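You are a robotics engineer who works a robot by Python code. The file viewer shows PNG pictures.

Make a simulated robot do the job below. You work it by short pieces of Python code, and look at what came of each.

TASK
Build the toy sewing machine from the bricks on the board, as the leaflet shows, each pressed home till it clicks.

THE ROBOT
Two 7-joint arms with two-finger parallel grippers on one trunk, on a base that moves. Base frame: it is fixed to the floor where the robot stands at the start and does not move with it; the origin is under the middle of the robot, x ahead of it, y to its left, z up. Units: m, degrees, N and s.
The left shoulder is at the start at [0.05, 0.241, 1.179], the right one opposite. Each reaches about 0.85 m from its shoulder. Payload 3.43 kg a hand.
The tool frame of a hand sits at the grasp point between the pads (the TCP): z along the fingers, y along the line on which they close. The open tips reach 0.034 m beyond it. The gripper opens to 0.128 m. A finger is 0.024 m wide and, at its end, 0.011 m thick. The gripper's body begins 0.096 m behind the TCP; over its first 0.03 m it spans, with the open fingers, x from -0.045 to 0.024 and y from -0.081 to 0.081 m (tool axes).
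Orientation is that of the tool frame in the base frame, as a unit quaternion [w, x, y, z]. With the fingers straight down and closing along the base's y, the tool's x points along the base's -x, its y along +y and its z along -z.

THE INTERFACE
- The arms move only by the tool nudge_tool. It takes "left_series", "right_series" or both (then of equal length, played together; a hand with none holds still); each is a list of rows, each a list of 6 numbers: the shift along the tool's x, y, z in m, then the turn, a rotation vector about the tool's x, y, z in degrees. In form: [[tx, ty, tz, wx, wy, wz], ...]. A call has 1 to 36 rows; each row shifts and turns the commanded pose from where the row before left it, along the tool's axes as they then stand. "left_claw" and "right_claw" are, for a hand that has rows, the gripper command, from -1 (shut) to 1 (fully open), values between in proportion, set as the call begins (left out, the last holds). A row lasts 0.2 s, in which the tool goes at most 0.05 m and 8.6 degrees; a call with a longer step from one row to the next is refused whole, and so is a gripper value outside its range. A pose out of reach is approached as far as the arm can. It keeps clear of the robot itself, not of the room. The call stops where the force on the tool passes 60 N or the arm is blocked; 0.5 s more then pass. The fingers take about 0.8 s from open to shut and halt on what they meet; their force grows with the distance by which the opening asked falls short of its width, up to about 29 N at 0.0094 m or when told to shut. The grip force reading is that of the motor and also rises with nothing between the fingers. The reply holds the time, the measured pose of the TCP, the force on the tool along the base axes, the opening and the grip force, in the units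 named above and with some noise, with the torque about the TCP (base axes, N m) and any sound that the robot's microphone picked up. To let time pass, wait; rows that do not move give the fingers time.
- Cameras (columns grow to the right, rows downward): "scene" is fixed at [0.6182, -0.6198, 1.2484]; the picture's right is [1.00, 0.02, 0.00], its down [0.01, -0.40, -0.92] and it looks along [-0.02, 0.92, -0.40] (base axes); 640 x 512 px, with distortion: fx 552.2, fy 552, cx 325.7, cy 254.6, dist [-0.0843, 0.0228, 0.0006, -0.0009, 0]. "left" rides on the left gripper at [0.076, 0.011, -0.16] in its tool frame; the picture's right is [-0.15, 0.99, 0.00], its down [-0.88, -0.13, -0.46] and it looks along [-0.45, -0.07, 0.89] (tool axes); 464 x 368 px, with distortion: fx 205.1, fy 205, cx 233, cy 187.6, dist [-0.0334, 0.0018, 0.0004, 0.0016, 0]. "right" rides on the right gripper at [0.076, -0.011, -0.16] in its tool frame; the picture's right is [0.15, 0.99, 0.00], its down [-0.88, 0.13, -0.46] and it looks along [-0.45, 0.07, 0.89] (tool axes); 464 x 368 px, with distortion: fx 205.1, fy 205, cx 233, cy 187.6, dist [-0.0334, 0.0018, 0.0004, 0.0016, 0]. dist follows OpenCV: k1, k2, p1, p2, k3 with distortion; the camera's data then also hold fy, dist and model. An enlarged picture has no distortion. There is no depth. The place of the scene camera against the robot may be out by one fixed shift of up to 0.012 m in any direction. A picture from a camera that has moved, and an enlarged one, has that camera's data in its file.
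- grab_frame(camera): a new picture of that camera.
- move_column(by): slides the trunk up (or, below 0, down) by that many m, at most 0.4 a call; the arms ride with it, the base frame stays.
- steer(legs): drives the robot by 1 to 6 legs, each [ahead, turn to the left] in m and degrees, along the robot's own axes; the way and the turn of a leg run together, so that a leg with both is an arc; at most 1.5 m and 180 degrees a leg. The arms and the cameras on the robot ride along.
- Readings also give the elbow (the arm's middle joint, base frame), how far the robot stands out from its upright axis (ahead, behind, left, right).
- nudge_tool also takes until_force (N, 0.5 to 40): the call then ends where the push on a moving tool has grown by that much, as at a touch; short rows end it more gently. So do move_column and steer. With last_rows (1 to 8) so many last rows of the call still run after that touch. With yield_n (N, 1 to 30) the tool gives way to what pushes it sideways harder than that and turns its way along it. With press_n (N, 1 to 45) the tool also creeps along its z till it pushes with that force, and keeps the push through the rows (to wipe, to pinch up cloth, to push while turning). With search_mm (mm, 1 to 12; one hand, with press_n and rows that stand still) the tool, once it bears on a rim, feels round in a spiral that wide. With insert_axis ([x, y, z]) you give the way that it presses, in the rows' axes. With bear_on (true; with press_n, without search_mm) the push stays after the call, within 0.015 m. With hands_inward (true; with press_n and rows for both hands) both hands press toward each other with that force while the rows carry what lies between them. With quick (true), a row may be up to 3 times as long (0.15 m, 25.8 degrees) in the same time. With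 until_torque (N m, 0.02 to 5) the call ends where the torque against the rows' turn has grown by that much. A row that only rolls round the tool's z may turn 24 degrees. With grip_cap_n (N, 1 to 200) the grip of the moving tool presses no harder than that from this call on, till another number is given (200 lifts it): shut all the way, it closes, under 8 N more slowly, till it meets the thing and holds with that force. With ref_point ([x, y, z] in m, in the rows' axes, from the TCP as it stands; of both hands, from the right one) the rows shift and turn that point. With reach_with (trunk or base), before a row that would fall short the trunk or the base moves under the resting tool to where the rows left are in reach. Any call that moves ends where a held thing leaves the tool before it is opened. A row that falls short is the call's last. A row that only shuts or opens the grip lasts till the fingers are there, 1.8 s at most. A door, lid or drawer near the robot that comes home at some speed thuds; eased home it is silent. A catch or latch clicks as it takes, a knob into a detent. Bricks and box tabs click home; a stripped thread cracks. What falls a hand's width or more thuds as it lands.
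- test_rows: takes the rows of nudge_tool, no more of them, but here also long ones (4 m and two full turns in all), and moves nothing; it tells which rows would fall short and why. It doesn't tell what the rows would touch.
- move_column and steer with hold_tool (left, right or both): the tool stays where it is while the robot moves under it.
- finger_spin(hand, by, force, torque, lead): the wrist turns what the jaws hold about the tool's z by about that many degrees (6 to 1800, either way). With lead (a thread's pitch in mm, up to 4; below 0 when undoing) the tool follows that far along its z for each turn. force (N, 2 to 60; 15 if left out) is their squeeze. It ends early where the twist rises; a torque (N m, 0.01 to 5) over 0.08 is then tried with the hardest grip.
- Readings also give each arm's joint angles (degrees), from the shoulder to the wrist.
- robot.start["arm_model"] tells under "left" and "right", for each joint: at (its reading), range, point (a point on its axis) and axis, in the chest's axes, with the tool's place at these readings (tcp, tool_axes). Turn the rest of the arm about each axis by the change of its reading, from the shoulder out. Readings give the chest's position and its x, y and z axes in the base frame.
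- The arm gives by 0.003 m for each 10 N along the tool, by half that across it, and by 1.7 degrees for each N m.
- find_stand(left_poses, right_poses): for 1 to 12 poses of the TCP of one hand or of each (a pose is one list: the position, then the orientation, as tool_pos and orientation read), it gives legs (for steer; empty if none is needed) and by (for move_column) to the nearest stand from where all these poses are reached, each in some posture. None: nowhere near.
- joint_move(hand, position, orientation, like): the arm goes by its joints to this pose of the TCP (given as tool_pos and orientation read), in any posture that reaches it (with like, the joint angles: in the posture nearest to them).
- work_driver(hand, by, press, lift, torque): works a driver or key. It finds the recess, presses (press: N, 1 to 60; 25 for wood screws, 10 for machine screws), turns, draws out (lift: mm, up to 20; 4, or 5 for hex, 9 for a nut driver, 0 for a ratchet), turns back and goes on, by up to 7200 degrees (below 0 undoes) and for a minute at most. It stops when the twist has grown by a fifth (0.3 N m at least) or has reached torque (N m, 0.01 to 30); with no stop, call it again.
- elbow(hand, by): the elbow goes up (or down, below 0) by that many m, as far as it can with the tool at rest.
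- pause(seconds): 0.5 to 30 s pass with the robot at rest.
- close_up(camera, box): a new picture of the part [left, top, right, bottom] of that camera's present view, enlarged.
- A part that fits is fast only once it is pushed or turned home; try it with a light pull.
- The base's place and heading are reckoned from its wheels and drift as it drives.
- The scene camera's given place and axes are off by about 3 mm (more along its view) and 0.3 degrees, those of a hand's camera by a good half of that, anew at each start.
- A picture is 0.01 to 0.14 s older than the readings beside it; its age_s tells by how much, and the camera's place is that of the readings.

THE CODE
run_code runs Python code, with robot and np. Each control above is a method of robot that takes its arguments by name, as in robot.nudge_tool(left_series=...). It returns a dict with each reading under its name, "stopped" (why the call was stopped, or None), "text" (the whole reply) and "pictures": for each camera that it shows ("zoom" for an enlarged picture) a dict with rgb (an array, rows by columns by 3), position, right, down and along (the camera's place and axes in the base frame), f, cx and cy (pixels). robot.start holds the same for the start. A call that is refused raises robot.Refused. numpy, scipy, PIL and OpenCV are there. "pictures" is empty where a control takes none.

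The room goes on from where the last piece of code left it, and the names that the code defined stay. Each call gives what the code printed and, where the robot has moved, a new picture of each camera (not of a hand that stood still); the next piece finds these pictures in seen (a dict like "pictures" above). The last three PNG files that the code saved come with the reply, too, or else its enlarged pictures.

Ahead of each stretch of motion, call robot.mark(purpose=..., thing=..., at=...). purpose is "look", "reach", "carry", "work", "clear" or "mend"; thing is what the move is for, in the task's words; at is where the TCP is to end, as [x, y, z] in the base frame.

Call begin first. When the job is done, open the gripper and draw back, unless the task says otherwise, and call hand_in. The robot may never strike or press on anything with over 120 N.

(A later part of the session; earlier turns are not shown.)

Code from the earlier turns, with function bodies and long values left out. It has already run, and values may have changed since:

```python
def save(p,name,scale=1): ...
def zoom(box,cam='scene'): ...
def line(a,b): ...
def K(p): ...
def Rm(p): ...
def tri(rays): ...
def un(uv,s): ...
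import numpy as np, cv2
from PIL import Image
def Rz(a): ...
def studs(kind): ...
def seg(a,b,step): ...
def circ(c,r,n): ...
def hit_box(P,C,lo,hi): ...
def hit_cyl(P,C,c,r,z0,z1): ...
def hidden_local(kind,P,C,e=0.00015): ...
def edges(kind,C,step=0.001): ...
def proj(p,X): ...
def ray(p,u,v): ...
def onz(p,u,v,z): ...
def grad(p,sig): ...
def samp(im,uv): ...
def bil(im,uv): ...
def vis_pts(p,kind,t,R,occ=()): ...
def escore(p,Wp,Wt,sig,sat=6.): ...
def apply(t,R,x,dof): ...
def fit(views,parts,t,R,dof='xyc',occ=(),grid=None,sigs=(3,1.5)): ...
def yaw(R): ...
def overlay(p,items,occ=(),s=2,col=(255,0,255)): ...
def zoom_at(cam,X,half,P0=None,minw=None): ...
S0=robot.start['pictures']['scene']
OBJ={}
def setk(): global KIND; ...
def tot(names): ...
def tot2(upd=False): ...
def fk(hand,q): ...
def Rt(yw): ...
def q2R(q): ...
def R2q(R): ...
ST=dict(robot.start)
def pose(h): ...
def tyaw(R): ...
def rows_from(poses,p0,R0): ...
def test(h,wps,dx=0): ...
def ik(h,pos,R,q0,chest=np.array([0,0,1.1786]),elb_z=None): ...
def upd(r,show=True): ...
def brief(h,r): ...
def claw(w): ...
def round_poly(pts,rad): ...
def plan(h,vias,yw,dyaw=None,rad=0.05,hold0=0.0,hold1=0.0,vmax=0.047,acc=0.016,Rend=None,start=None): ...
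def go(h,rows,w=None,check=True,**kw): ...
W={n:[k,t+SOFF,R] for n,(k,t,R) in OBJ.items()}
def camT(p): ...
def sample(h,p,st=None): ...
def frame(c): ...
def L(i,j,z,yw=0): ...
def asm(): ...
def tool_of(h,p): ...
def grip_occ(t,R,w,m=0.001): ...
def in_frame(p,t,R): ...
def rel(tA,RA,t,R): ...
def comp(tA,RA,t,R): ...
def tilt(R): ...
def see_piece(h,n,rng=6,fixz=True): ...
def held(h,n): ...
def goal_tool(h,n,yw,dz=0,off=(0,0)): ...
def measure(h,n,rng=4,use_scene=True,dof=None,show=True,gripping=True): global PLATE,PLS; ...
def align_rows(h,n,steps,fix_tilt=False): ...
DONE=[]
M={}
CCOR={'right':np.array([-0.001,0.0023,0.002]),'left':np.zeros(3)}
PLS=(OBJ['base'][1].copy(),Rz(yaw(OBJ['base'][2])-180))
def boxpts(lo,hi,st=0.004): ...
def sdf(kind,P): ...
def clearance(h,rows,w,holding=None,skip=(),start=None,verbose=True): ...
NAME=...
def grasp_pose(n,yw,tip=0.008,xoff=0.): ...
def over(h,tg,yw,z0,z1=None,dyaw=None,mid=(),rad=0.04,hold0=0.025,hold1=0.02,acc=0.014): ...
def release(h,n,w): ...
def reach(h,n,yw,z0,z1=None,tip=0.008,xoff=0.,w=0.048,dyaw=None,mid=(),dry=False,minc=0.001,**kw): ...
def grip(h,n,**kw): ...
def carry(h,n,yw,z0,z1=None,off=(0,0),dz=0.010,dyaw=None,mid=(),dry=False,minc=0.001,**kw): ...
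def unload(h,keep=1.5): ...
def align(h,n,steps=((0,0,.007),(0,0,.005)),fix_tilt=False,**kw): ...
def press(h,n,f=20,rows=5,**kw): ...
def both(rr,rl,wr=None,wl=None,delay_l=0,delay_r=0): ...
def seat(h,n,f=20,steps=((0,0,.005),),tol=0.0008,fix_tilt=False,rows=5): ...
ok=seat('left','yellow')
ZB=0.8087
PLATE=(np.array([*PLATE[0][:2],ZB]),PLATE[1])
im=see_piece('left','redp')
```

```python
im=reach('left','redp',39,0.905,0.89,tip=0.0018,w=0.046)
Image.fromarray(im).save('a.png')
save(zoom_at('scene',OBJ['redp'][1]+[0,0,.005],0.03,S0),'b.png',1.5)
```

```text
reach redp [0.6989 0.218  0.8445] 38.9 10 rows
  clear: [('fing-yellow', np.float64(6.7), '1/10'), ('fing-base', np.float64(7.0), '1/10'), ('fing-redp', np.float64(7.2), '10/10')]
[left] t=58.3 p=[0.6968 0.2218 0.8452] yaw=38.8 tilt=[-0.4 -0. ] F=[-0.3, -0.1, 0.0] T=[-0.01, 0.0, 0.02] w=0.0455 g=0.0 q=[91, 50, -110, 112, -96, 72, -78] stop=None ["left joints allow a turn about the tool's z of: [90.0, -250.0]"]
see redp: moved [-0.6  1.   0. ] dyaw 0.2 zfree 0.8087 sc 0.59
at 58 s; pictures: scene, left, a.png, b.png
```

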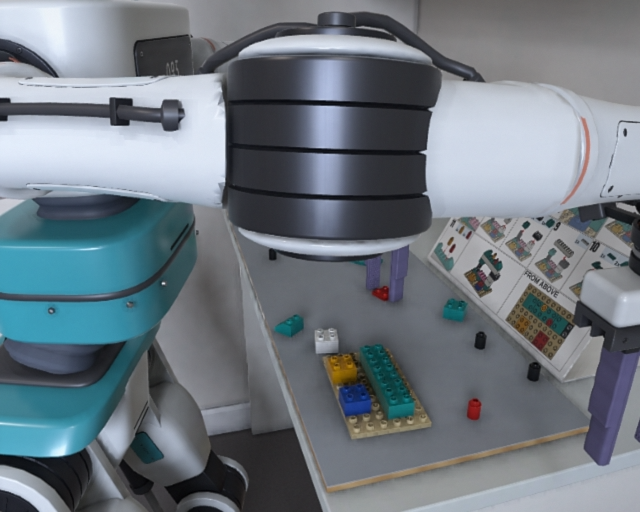

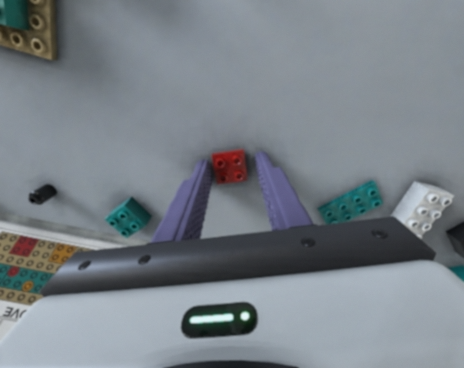

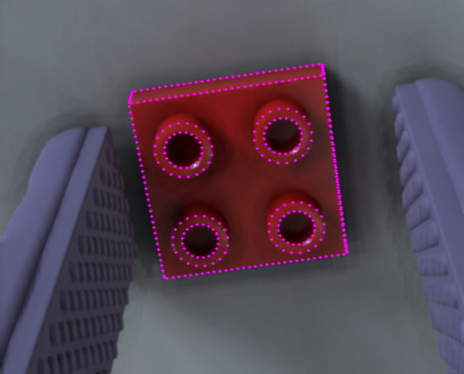

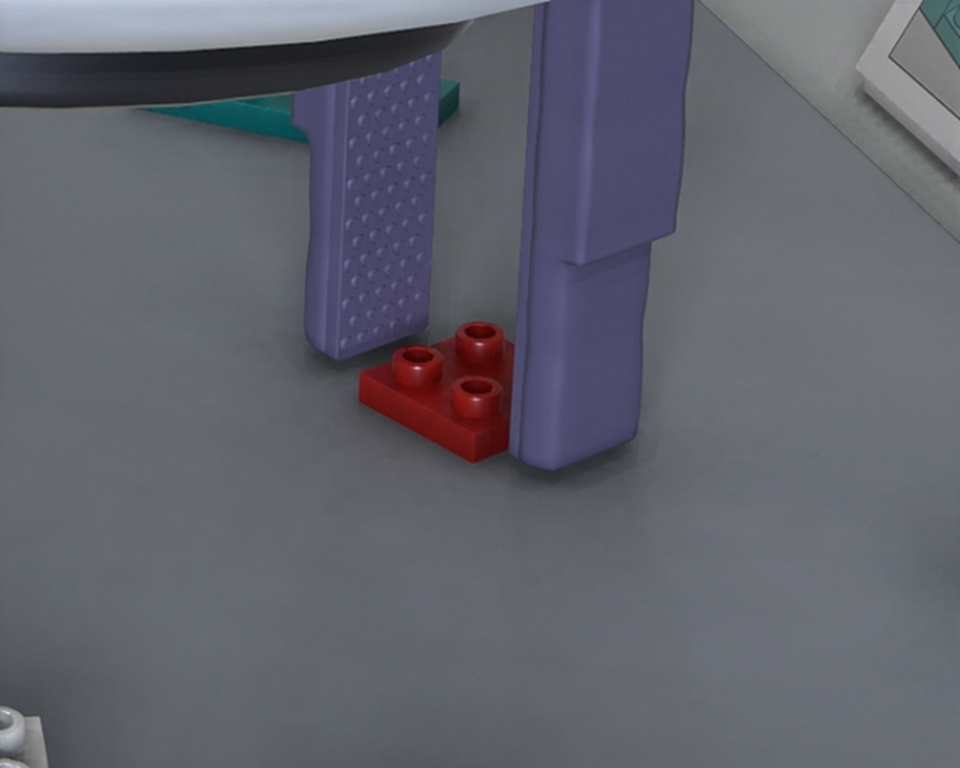

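```python
def settle(h,n,tip,xoff=0.,gain=0.8):
    p0,R0=pose(h);tg,y=grasp_pose(n,tyaw(R0),tip,xoff)
    go(h,rows_from([(p0+(tg-p0)*[gain,gain,1],Rt(y))],p0,R0),check=False)
settle('left','redp',0.0011)
im2=grip('left','redp')
carry('left','redp',14,0.895,0.905,dz=0.009)
```

```text
[left] t=58.8 p=[0.6987 0.217  0.8452] yaw=39.5 tilt=[0.2 0.1] F=[-0.7, 0.1, 0.6] T=[-0.01, -0.02, -0.01] w=0.0455 g=0.1 q=[91, 49, -110, 112, -97, 72, -77] stop=None ["left joints allow a turn about the tool's z of: [90.0, -250.0]"]
[left] t=59.8 p=[0.6987 0.2171 0.8452] yaw=39.5 tilt=[0.2 0.1] F=[0.4, 0.3, -0.4] T=[0.01, 0.0, 0.03] w=0.0311 g=29.3 q=[91, 49, -110, 112, -97, 72, -77] stop=None ["left joints allow a turn about the tool's z of: [90.0, -250.0]"]
held redp: in tool [-0.3 -0.  35.6] yaw -0.3 sc 0.56
carry redp [ 0.64   -0.0836  0.8789] 13.8 11 rows
  clear: [('held-blue', np.float64(4.4), '11/11'), ('fing-blue', np.float64(6.7), '11/11')]
[left] t=62.3 p=[ 0.6392 -0.0828  0.8759] yaw=13.9 tilt=[-0.1  0.1] F=[-0.3, 0.1, -0.8] T=[0.0, 0.0, -0.03] w=0.0311 g=28.7 q=[91, -2, -103, 94, -90, 77, -71] stop=None ["left joints allow a turn about the tool's z of: [100.0, -240.0]"]
hand : off(i,j,z) [-0.37 -0.01  7.16] yaw 0.31 sc 0.54 0.53; in tool [-0.1  0.2 35.5]
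  plate moved in scene by [-0.9 -0.2  0. ] -0.09
scene: off [-0.37 -0.25  6.98] sc 0.60 0.55 | both: [-0.49 -0.08  7.12] yaw 0.24 tilt [-0.36  0.99] sc 0.55
at 62 s; pictures: scene, left, m.png
```

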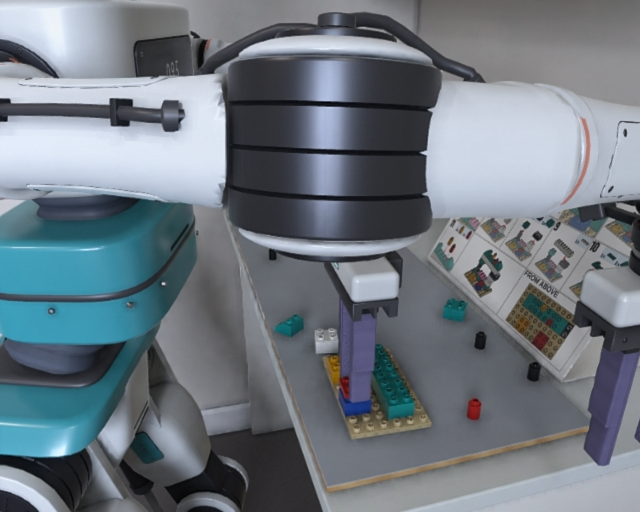

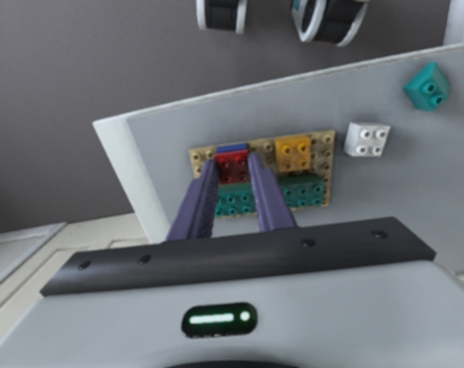

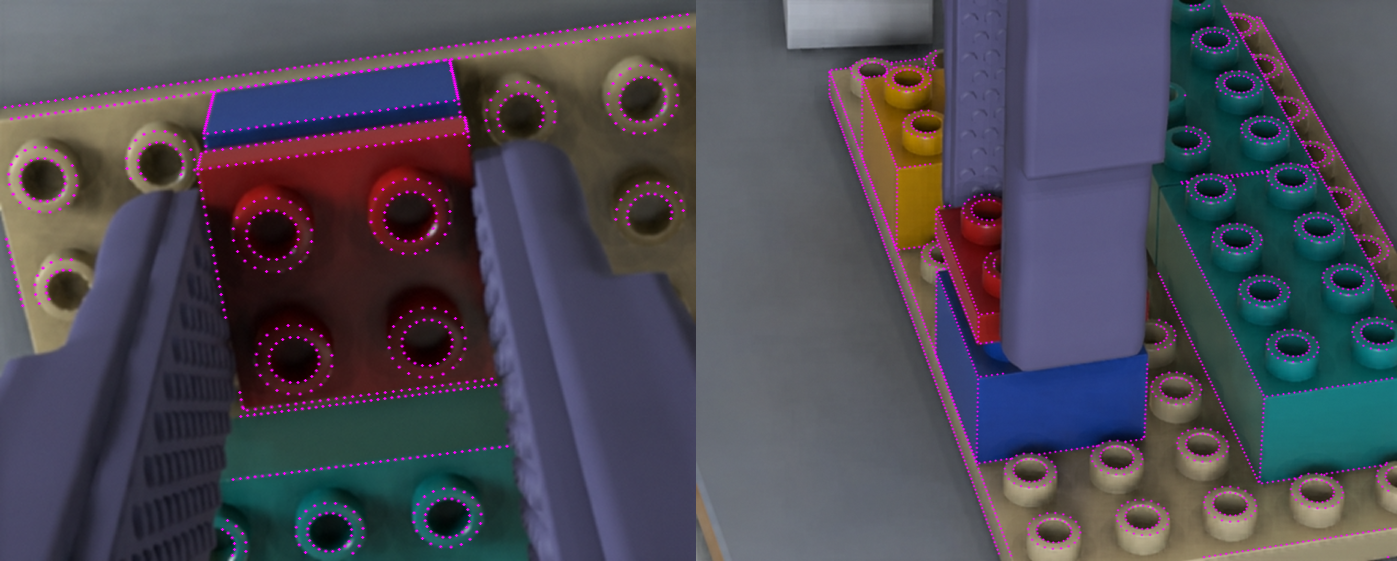

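```python
ok=press('left','redp',20,rows=6);print(ok)
```

```text
[left] t=63.7 p=[ 0.6401 -0.0826  0.8692] yaw=13.9 tilt=[0.1 0.1] F=[-2.5, 3.8, 21.1] T=[0.1, 0.08, -0.01] w=0.0311 g=29.1 q=[90, -2, -103, 93, -90, 77, -71] stop=None ["left joints allow a turn about the tool's z of: [100.0, -240.0]", 'heard: click']
hand : off(i,j,z) [-0.22  0.15 -0.3 ] yaw 0.62 sc 0.54 0.53; in tool [-0.   0.3 35.4]
scene: off [-0.22  0.02 -0.1 ] sc 0.57 0.56 | both: [-0.06  0.08 -0.2 ] yaw 0.11 tilt [-0.11  0.08] sc 0.55
True
at 64 s; pictures: scene, left, m.png
```

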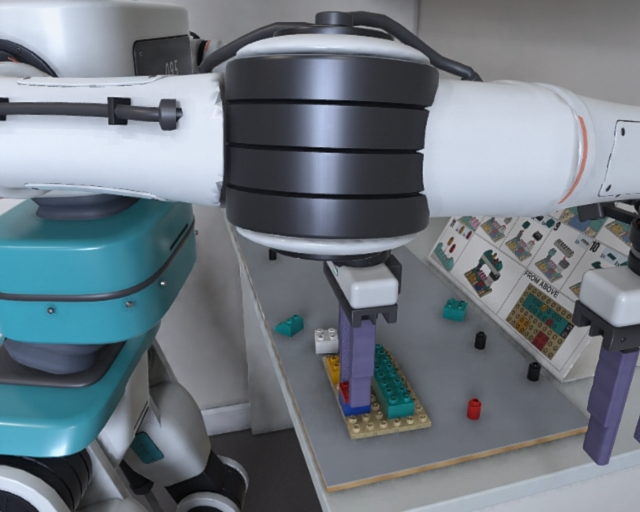

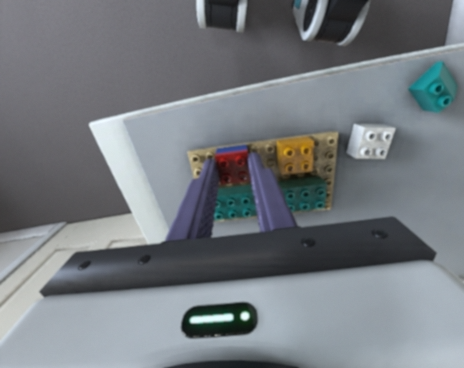

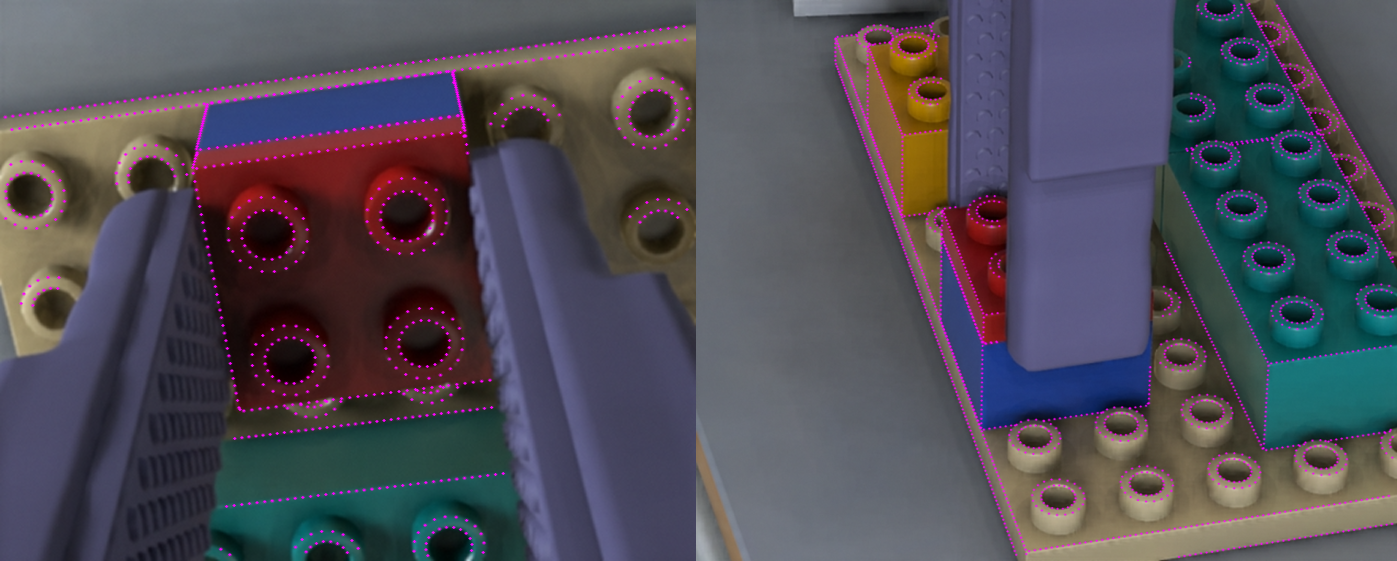

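```python
unload('left');release('left','redp',0.046)
im=see_piece('left','whiteA')
im=reach('left','whiteA',95,0.90,0.895,w=0.046)
im2=grip('left','whiteA')
Image.fromarray(np.hstack([im,im2])).save('a.png')
carry('left','whiteA',104,0.905,0.915,dz=0.009)
```

```text
[left] t=64.3 p=[ 0.6401 -0.0827  0.8693] yaw=13.9 tilt=[-0.1 -0. ] F=[-0.4, 0.2, 0.4] T=[0.02, -0.02, -0.01] w=0.0311 g=28.6 q=[90, -2, -103, 93, -90, 77, -71] stop=None ["left joints allow a turn about the tool's z of: [100.0, -240.0]"]
[left] t=65.1 p=[ 0.6401 -0.0826  0.8694] yaw=13.4 tilt=[-0.1  0.2] F=[0.7, 0.1, 0.8] T=[0.0, -0.02, -0.02] w=0.0458 g=0.1 q=[90, -2, -103, 93, -90, 77, -71] stop=None ["left joints allow a turn about the tool's z of: [100.0, -240.0]"]
see whiteA: moved [1.7 0.4 0. ] dyaw 0.0 zfree 0.8080 sc 0.62
reach whiteA [0.6038 0.057  0.8507] 95.1 15 rows
  clear: [('fing-redp', np.float64(7.1), '1/15'), ('fing-whiteA', np.float64(7.2), '14/15'), ('fing-blue', np.float64(8.1), '1/15')]
[left] t=68.6 p=[0.602  0.0566 0.8506] yaw=95.5 tilt=[-0.1 -0.6] F=[0.2, 0.5, -0.6] T=[-0.04, 0.01, 0.05] w=0.0458 g=0.0 q=[91, 23, -109, 122, -99, 74, 15] stop=None ["left joints allow a turn about the tool's z of: [190.0, -160.0]"]
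see whiteA: moved [-1.2 -0.8  0. ] dyaw -0.0 zfree 0.8079 sc 0.64
[left] t=69.4 p=[0.6021 0.0565 0.8505] yaw=95.5 tilt=[-0.1 -0.6] F=[0.2, 0.5, -0.7] T=[0.0, 0.02, 0.03] w=0.0306 g=29.0 q=[91, 23, -109, 122, -99, 74, 15] stop=None ["left joints allow a turn about the tool's z of: [180.0, -160.0]"]
held whiteA: in tool [ 0.1  0.2 42.5] yaw -89.3 sc 0.61
carry whiteA [ 0.6906 -0.087   0.8856] 102.5 9 rows
  clear: [('held-teal24b', np.float64(4.4), '9/9'), ('fing-redp', np.float64(11.4), '9/9')]
[left] t=71.5 p=[ 0.6907 -0.087   0.8852] yaw=102.3 tilt=[0.3 0.4] F=[-0.5, 0.4, -1.0] T=[-0.01, -0.03, -0.01] w=0.0306 g=29.0 q=[91, -3, -101, 83, -88, 80, 8] stop=None ["left joints allow a turn about the tool's z of: [180.0, -160.0]"]
hand : off(i,j,z) [-1.11  1.38  7.87] yaw -0.11 sc 0.65 0.55; in tool [ 0.2  0.2 42.5]
  plate moved in scene by [ 0.2 -0.2  0. ] -0.41
scene: off [-1.11  1.77  9.17] sc 0.63 0.55 | both: [-0.3   1.21  9.81] yaw 0.13 tilt [-0.01  0.83] sc 0.62
at 72 s; pictures: scene, left, a.png, m.png
```

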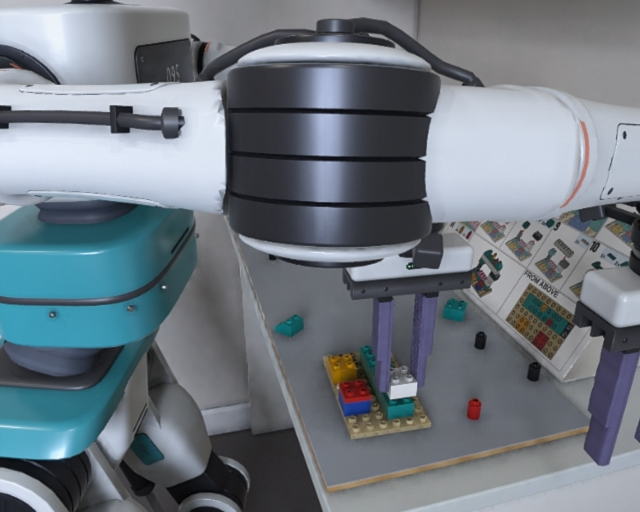

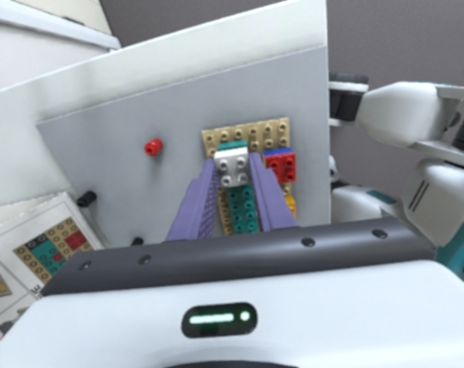

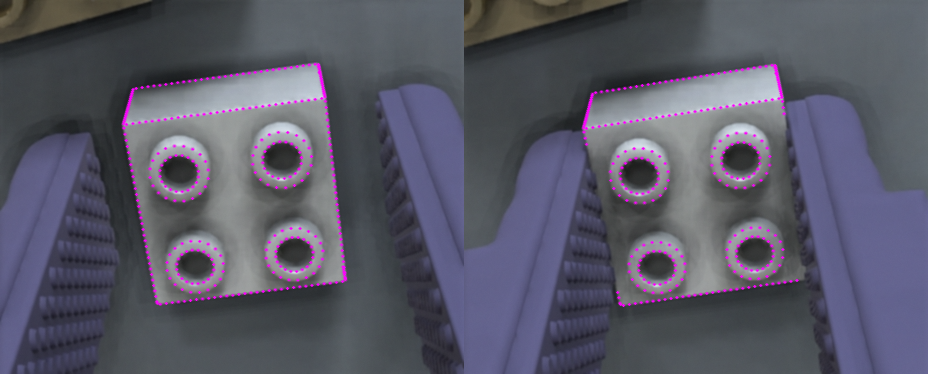

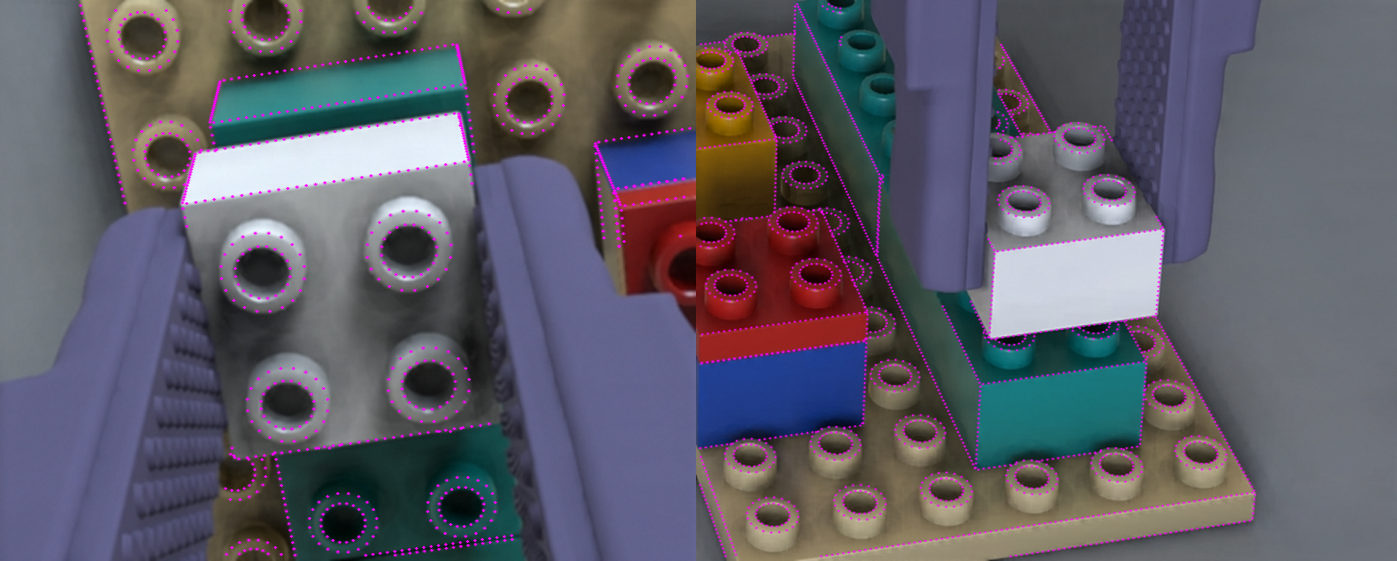

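```python
ok=seat('left','whiteA',steps=((0,0,.0075),(0,0,.0053)));print(ok)
```

```text
[left] t=72.2 p=[ 0.6906 -0.0871  0.8807] yaw=102.3 tilt=[0.3 0.4] F=[0.1, 0.4, 0.7] T=[0.01, 0.01, 0.02] w=0.0306 g=29.1 q=[91, -3, -101, 83, -88, 79, 8] stop=None ["left joints allow a turn about the tool's z of: [180.0, -160.0]"]
hand : off(i,j,z) [-1.25  1.17  3.18] yaw 0.15 sc 0.65 0.55; in tool [ 0.3  0.4 42.3]
scene: off [-1.25  1.26  4.03] sc 0.63 0.55 | both: [-0.78  1.12  4.32] yaw 0.02 tilt [0.16 0.79] sc 0.63
[left] t=72.8 p=[ 0.6881 -0.0883  0.8806] yaw=102.3 tilt=[0.3 0.4] F=[0.5, -0.6, -0.3] T=[0.01, 0.03, 0.03] w=0.0306 g=29.2 q=[91, -4, -101, 83, -88, 79, 8] stop=None ["left joints allow a turn about the tool's z of: [180.0, -160.0]"]
hand : off(i,j,z) [-0.06 -0.48  2.88] yaw 0.01 sc 0.65 0.54; in tool [ 0.4  0.4 42.3]
scene: off [-0.06 -0.22  3.74] sc 0.64 0.56 | both: [ 0.46 -0.52  4.08] yaw -0.01 tilt [-0.03  0.73] sc 0.64
[left] t=74.0 p=[ 0.6879 -0.0884  0.8801] yaw=102.5 tilt=[0.4 0.3] F=[-1.6, 3.1, 20.5] T=[0.05, -0.06, 0.02] w=0.0304 g=28.7 q=[90, -4, -101, 83, -88, 79, 8] stop=None ["left joints allow a turn about the tool's z of: [180.0, -160.0]"]
hand : off(i,j,z) [ 0.13 -0.66  2.43] yaw -0.18 sc 0.66 0.55; in tool [ 0.4  0.4 42.3]
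scene: off [ 0.13 -0.53  3.38] sc 0.63 0.56 | both: [ 0.59 -0.65  3.76] yaw -0.23 tilt [0.44 0.64] sc 0.64
False
at 74 s; pictures: scene, left, m.png
```

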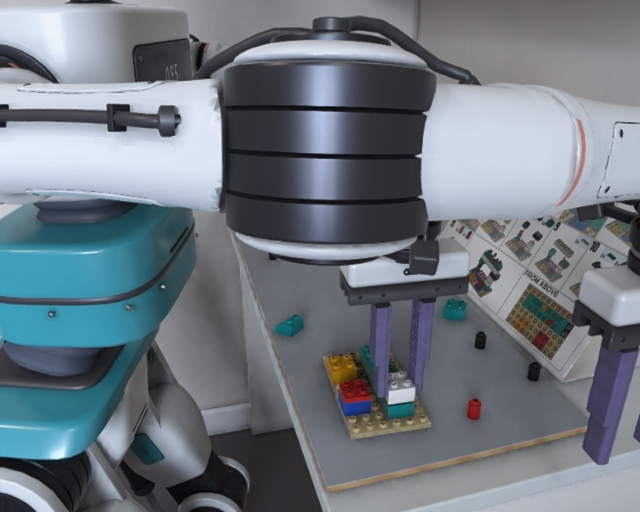

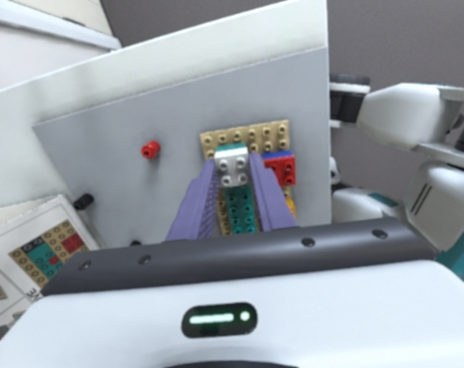

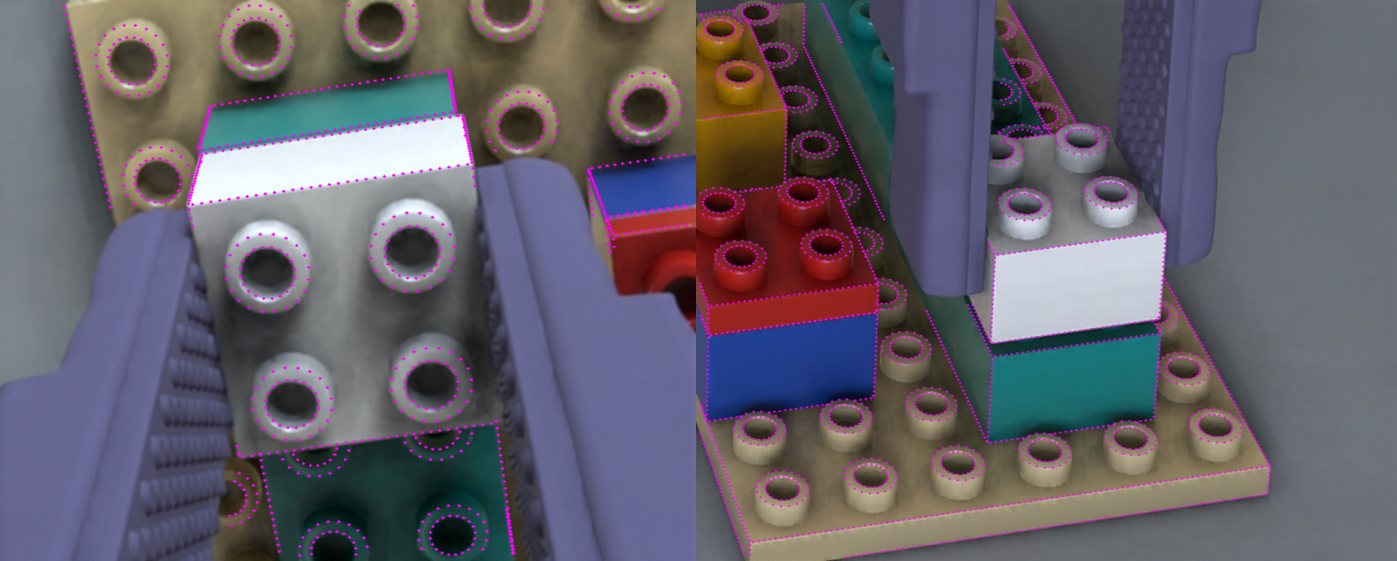

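```python
unload('left',keep=3)
ok=press('left','whiteA',20,rows=3,search_mm=2);print(ok)
```

```text
[left] t=74.4 p=[ 0.6883 -0.0888  0.8801] yaw=102.2 tilt=[0.2 0.3] F=[-0.3, 0.0, 3.0] T=[0.03, 0.02, 0.01] w=0.0304 g=29.6 q=[91, -4, -101, 83, -88, 79, 8] stop=None ["left joints allow a turn about the tool's z of: [180.0, -160.0]"]
[left] t=91.2 p=[ 0.6861 -0.0885  0.8799] yaw=101.4 tilt=[ 0.4 -0. ] F=[0.6, -1.1, 8.3] T=[-0.09, -0.08, 0.01] w=0.0304 g=29.2 q=[90, -3, -101, 84, -89, 79, 8] stop=None ["left joints allow a turn about the tool's z of: [180.0, -160.0]", 'the left tool went since the first touch: [-0.0022, -0.0001, 0.0]']
hand : off(i,j,z) [-0.02 -1.99  2.34] yaw -1.86 sc 0.66 0.55; in tool [ 0.5  0.3 42.3]
  plate moved in scene by [-1.  -0.8  0. ] 0.7
scene: off [-0.02 -1.59  3.31] sc 0.65 0.56 | both: [ 0.69 -2.16  3.83] yaw -1.61 tilt [0.25 0.05] sc 0.63
False
at 91 s; pictures: scene, m.png
```

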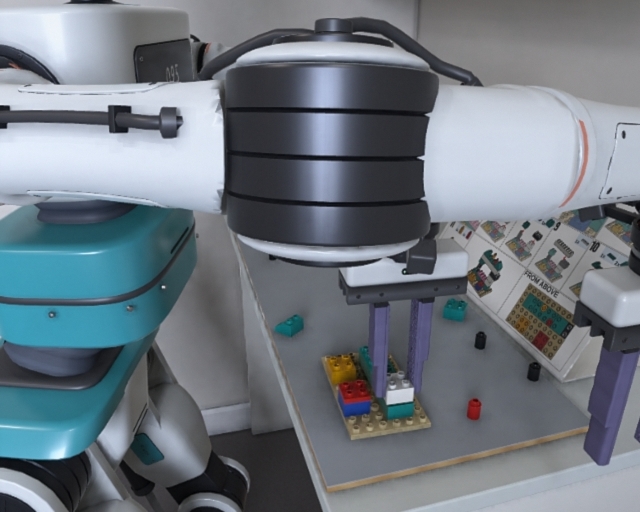

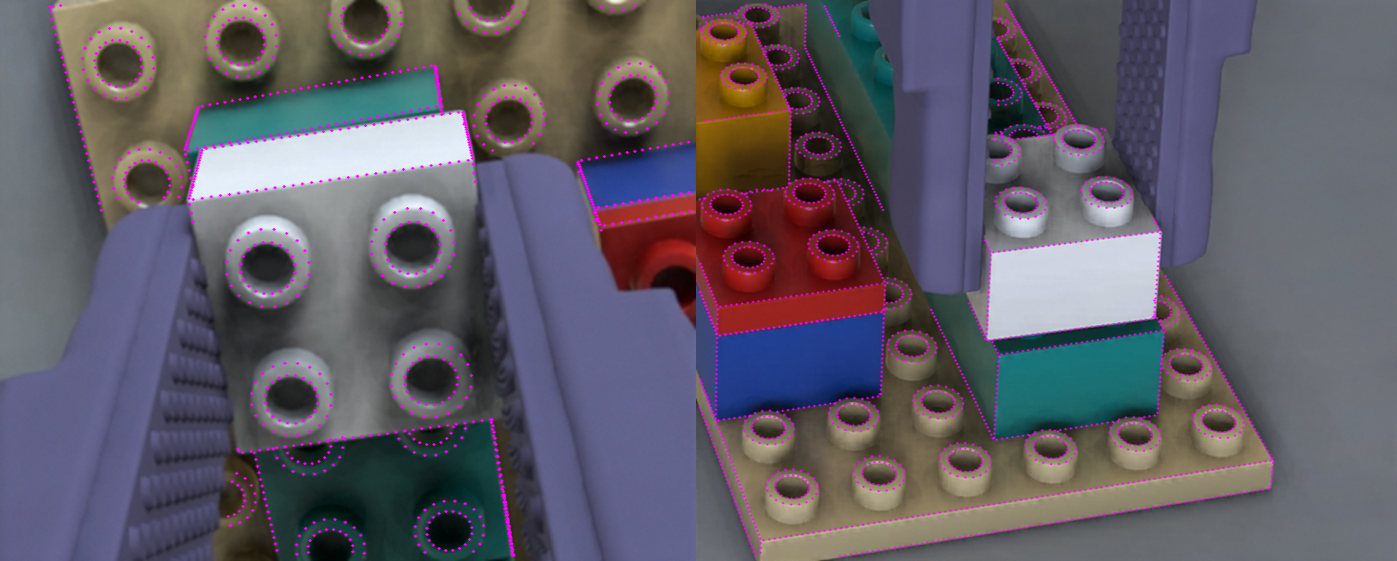

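```python
robot.mark(purpose='mend',thing=NAME['whiteA'],at=goal_tool('left','whiteA',103,dz=0.0055)[0].tolist())
o=M['left']['off']
rows=[[0,0,-0.0055,0,0,0]]
M['left']['tool']=(M['left']['tool'][0]+[0,0,0.0018],M['left']['tool'][1]);M['left']['tr']=M['left']['tr']+[0,0,0.0018]
rows+=align_rows('left','whiteA',[(0,0,0.0056)])
go('left',rows,check=False);measure('left','whiteA',rng=1.5)
```

```text
[left] t=92.1 p=[ 0.6886 -0.0866  0.8821] yaw=103.5 tilt=[0.5 0.3] F=[-0.4, -0.3, -0.3] T=[-0.02, -0.01, -0.05] w=0.0304 g=29.0 q=[91, -3, -101, 83, -89, 80, 10] stop=None ["left joints allow a turn about the tool's z of: [180.0, -160.0]"]
hand : off(i,j,z) [-2.51  0.8   4.95] yaw 0.24 sc 0.65 0.55; in tool [ 0.6  0.4 42.3]
scene: off [-2.51  0.66  5.76] sc 0.64 0.56 | both: [-2.23  0.84  5.99] yaw 0.02 tilt [0.63 0.76] sc 0.64
at 92 s; pictures: scene, m.png
```

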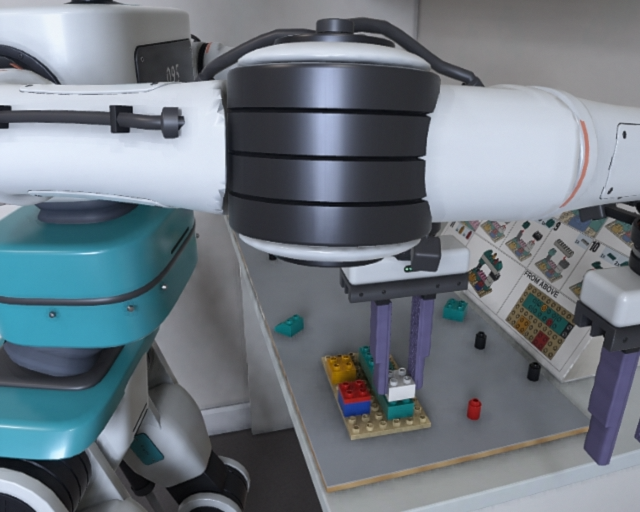

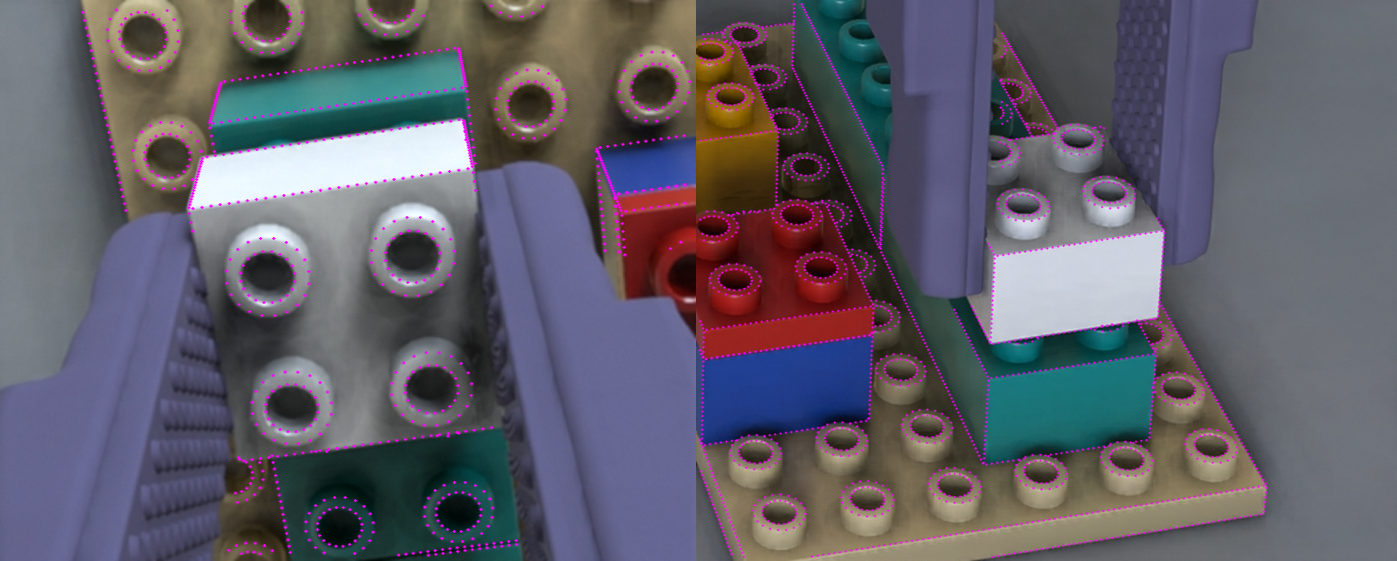

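```python
RESP=[]
def fine(h,n,z=0.0053,tol=0.0004,maxit=4,gain=0.9,aim=(0,0),**kw):
    for it in range(maxit):
        o=M[h]['off'].copy();e=o[:2]-aim
        if np.linalg.norm(e)<tol*1.15 and abs(M[h]['ey'])<{'2x8':0.25,'2x4':0.45,'p2x4':0.45}.get(OBJ[n][0],0.8) and o[2]<0.0078: return True
        tgt=np.array([*(o[:2]-gain*e),z if abs(o[2]-z)>0.0007 else o[2]])
        st=[tgt] if o[2]-z<0.003 else [(tgt[0],tgt[1],(o[2]+z)/2),tgt]
        go(h,align_rows(h,n,st),check=False);measure(h,n,rng=1.5,**kw)
        RESP.append((h,tgt-o,M[h]['off']-o));print('   cmd',((tgt-o)*1e3).round(2),'got',((M[h]['off']-o)*1e3).round(2))
    return np.linalg.norm(M[h]['off'][:2]-aim)<tol*1.15
if fine('left','whiteA'): print(press('left','whiteA',20))
```

```text
[left] t=92.5 p=[ 0.6885 -0.0887  0.8832] yaw=103.5 tilt=[0.4 0.4] F=[-0.3, 0.0, -0.4] T=[-0.01, 0.02, -0.01] w=0.0304 g=29.6 q=[91, -3, -101, 83, -89, 80, 10] stop=None ["left joints allow a turn about the tool's z of: [180.0, -160.0]"]
hand : off(i,j,z) [-0.62  0.23  5.27] yaw 0.08 sc 0.66 0.55; in tool [ 0.6  0.2 42.1]
scene: off [-0.62  0.4   5.75] sc 0.64 0.56 | both: [-0.26  0.22  5.97] yaw 0.10 tilt [0.59 0.51] sc 0.65
   cmd [ 2.01 -0.76  0.  ] got [ 1.97 -0.62 -0.02]
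[left] t=93.7 p=[ 0.6881 -0.0886  0.8748] yaw=103.4 tilt=[0.6 0.1] F=[-0.7, 3.8, 20.7] T=[-0.03, 0.18, 0.0] w=0.0304 g=28.9 q=[90, -3, -101, 83, -89, 79, 10] stop=None ["left joints allow a turn about the tool's z of: [180.0, -160.0]", 'heard: click']
hand : off(i,j,z) [-0.7   0.19 -1.03] yaw -0.10 sc 0.66 0.55; in tool [ 0.8  0.3 41.9]
  plate moved in scene by [ 0.1 -0.4  0. ] -0.03
scene: off [-0.7   0.37 -0.68] sc 0.61 0.56 | both: [-0.44  0.1  -0.5 ] yaw -0.01 tilt [0.29 0.24] sc 0.63
True
at 94 s; pictures: scene, left, m.png
```

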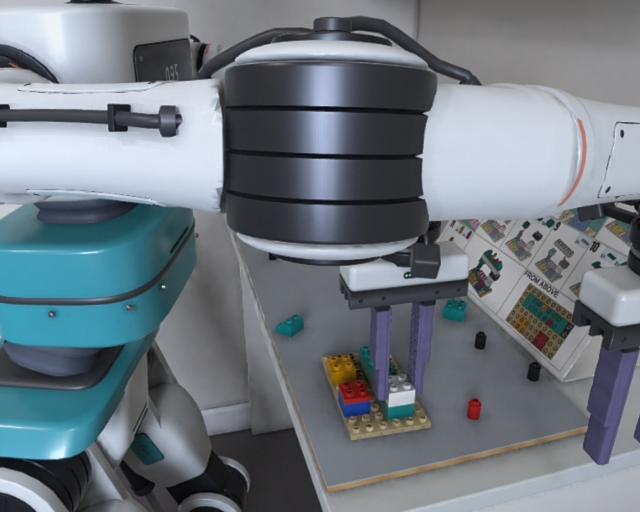

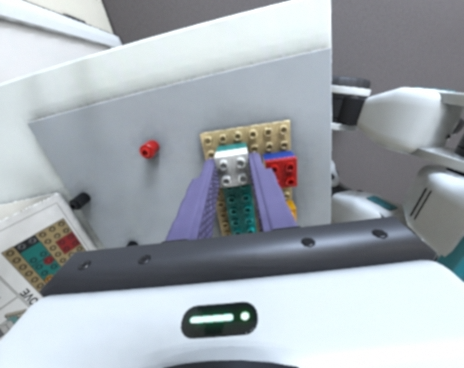

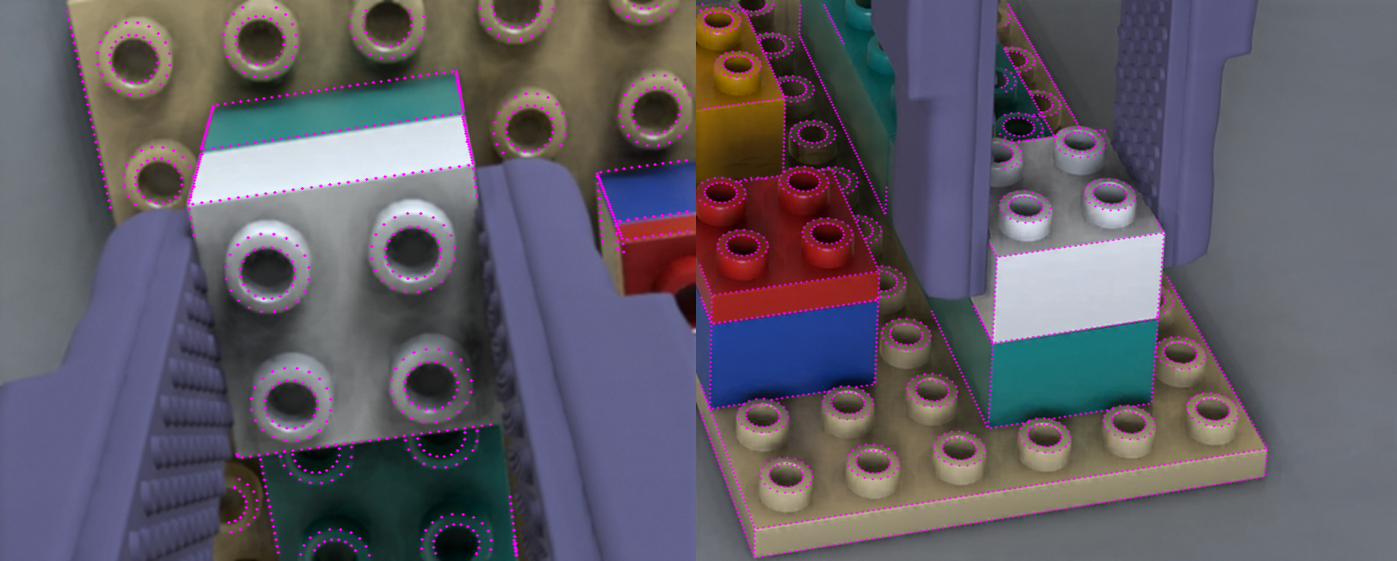

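```python
unload('left');release('left','whiteA',0.039)
reach('left','pink',198,0.92,0.89,tip=0.0015,w=0.045,dry=True)
Image.fromarray(frame('left')['rgb']).save('a.png')
```

```text
[left] t=94.3 p=[ 0.6882 -0.0897  0.8749] yaw=103.3 tilt=[0.5 0.2] F=[1.0, 0.2, 0.4] T=[-0.08, 0.06, -0.02] w=0.0304 g=28.5 q=[90, -4, -101, 83, -89, 79, 10] stop=None ["left joints allow a turn about the tool's z of: [180.0, -160.0]"]
[left] t=95.1 p=[ 0.6883 -0.0891  0.8757] yaw=104.0 tilt=[0.6 0.1] F=[-0.6, -0.4, 0.3] T=[0.01, -0.03, 0.02] w=0.0396 g=0.1 q=[90, -3, -101, 83, -89, 79, 10] stop=None ["left joints allow a turn about the tool's z of: [180.0, -160.0]"]
reach pink [0.5757 0.6841 0.8442] 198.0 22 rows
  clear: [('fing-redp', np.float64(2.3), '1/22'), ('fing-blue', np.float64(6.0), '1/22'), ('fing-whiteA', np.float64(6.1), '1/22'), ('fing-pink', np.float64(6.7), '22/22'), ('fing-teal24b', np.float64(10.9), '1/22')]
every row is in reach
at 95 s; pictures: scene, left, a.png
```

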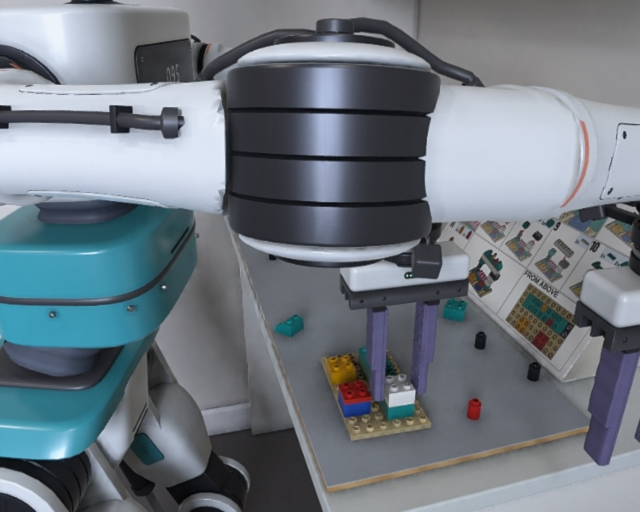

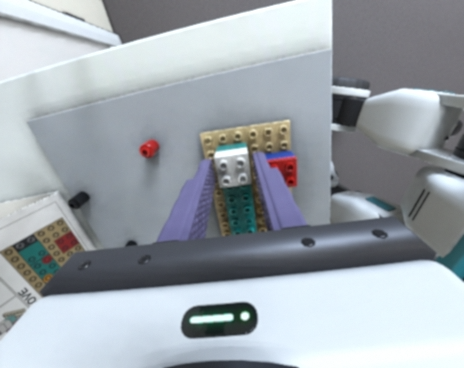

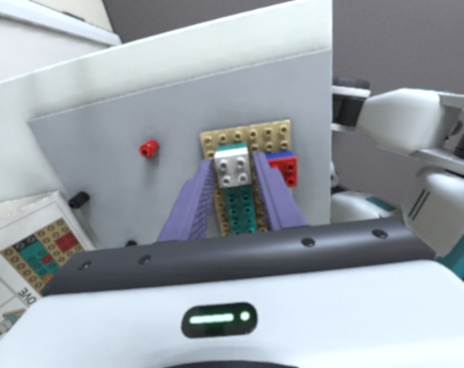

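```python
im=reach('left','pink',198,0.92,0.895,tip=0.014,w=0.045)
Image.fromarray(im).save('a.png')
print(ST['left_elbow'],ST['chest position'])
```

```text
reach pink [0.5757 0.6841 0.8567] 198.0 22 rows
  clear: [('fing-redp', np.float64(2.3), '1/22'), ('fing-blue', np.float64(6.0), '1/22'), ('fing-whiteA', np.float64(6.1), '1/22'), ('fing-pink', np.float64(10.1), '22/22'), ('fing-teal24b', np.float64(10.8), '1/22')]
[left] t=99.8 p=[0.5805 0.6853 0.8584] yaw=-162.3 tilt=[-0.6  0. ] F=[-0.1, 0.2, -0.5] T=[0.02, 0.05, 0.01] w=0.0454 g=0.0 q=[92, 96, -106, 74, -86, 77, -6] stop=None ["left joints allow a turn about the tool's z of: [160.0, -170.0]"]
see pink: moved [ 0.9 -0.9  0. ] dyaw -0.1 zfree 0.8090 sc 0.64
[0.3255, 0.5504, 1.1613] [0.2889, -0.0004, 1.1692]
at 100 s; pictures: scene, left, a.png
```

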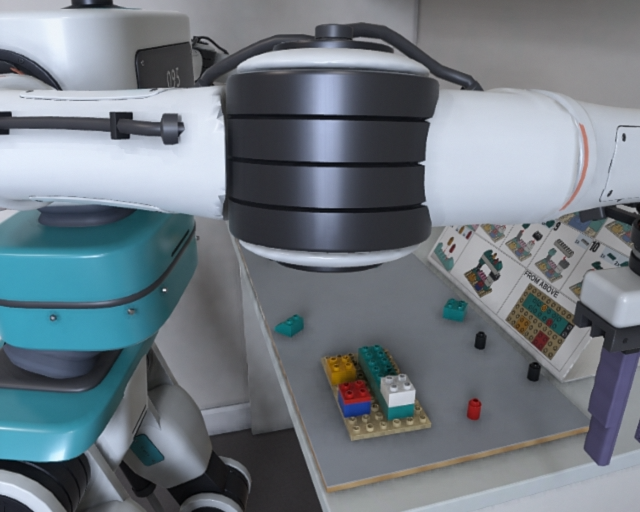

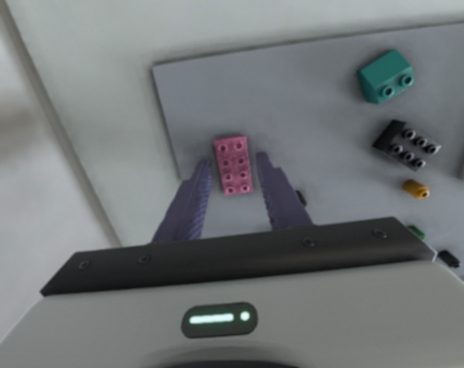

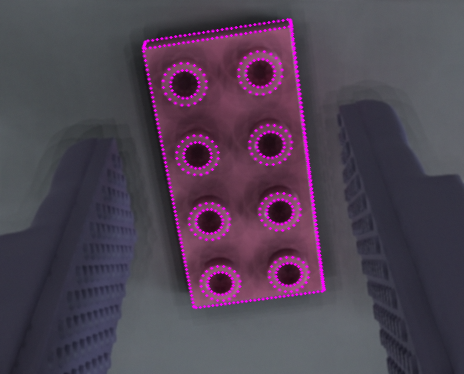

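```python
def check_asm(dof='z',show=True):
    global PLS
    A=asm();top=max(a[1][2] for a in A)
    pa=zoom_at('scene',PLS[0]+[0,0,.5*top+.005],0.085 if top<.06 else 0.1,S0)
    tiles=[pa]+[zoom_at('scene',PLS[0]+PLS[1]@[x,0,z],0.05,S0) for x in(-.045,.045) for z in ([.015] if top<.05 else [.02,top-.005])]
    tS,RS,s=fit(tiles,'base',*PLS,'xyc',occ=[(k,*comp(*PLS,t,R)) for k,t,R in A[1:]],grid=dict(x=[-2,0,2],y=[-2,0,2]),sigs=(3,1.5,1.1))
    print('base',((tS-OBJ['base'][1])*1e3).round(1),round(yaw(RS),2),round(s,2));PLS=(tS,RS)
    vs=[in_frame(p,tS,RS) for p in tiles]
    for i,n in enumerate(DONE):
        k,t,R=A[i+1]
        try: t1,R1,s=fit(vs,k,t,R,'yz',occ=A[:i+1]+A[i+2:],sigs=(1.5,1.1));print(' ',n,((t1-t)*1e3).round(2),round(s,2))
        except Exception as e: print(n,e)
    if show: Image.fromarray(np.hstack([cv2.resize(pa['rgb'],None,fx=1.5,fy=1.5,interpolation=cv2.INTER_CUBIC),overlay(vs[0],A,s=1.5)])).save('c.png')
check_asm()
settle('left','pink',0.0012)
im=grip('left','pink');Image.fromarray(im).save('a.png')
```

```text
base [ 0.  -0.9  0. ] -76.1 0.53
  teal24a [ 0.   -0.06 -0.02] 0.52
  teal24b [ 0.    0.07 -0.07] 0.57
  blue [ 0.   -0.01 -0.06] 0.68
  yellow [ 0.   -0.06 -0.04] 0.57
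  redp [ 0.   -0.01 -0.06] 0.6
  whiteA [ 0.    0.11 -0.16] 0.64
[left] t=100.4 p=[0.5751 0.6812 0.844 ] yaw=-161.7 tilt=[0.3 0.1] F=[0.0, 0.0, -0.1] T=[-0.01, 0.0, 0.02] w=0.0454 g=0.0 q=[89, 97, -108, 74, -85, 72, -5] stop=None ["left joints allow a turn about the tool's z of: [160.0, -170.0]"]
[left] t=101.4 p=[0.575  0.6811 0.844 ] yaw=-161.7 tilt=[0.3 0.1] F=[-0.4, 0.2, 0.1] T=[-0.02, 0.01, 0.0] w=0.0309 g=29.0 q=[89, 97, -108, 75, -85, 72, -5] stop=None ["left joints allow a turn about the tool's z of: [160.0, -170.0]"]
held pink: in tool [ 0.7  0.5 33.8] yaw 179.8 sc 0.60
at 101 s; pictures: scene, left, c.png, a.png
```

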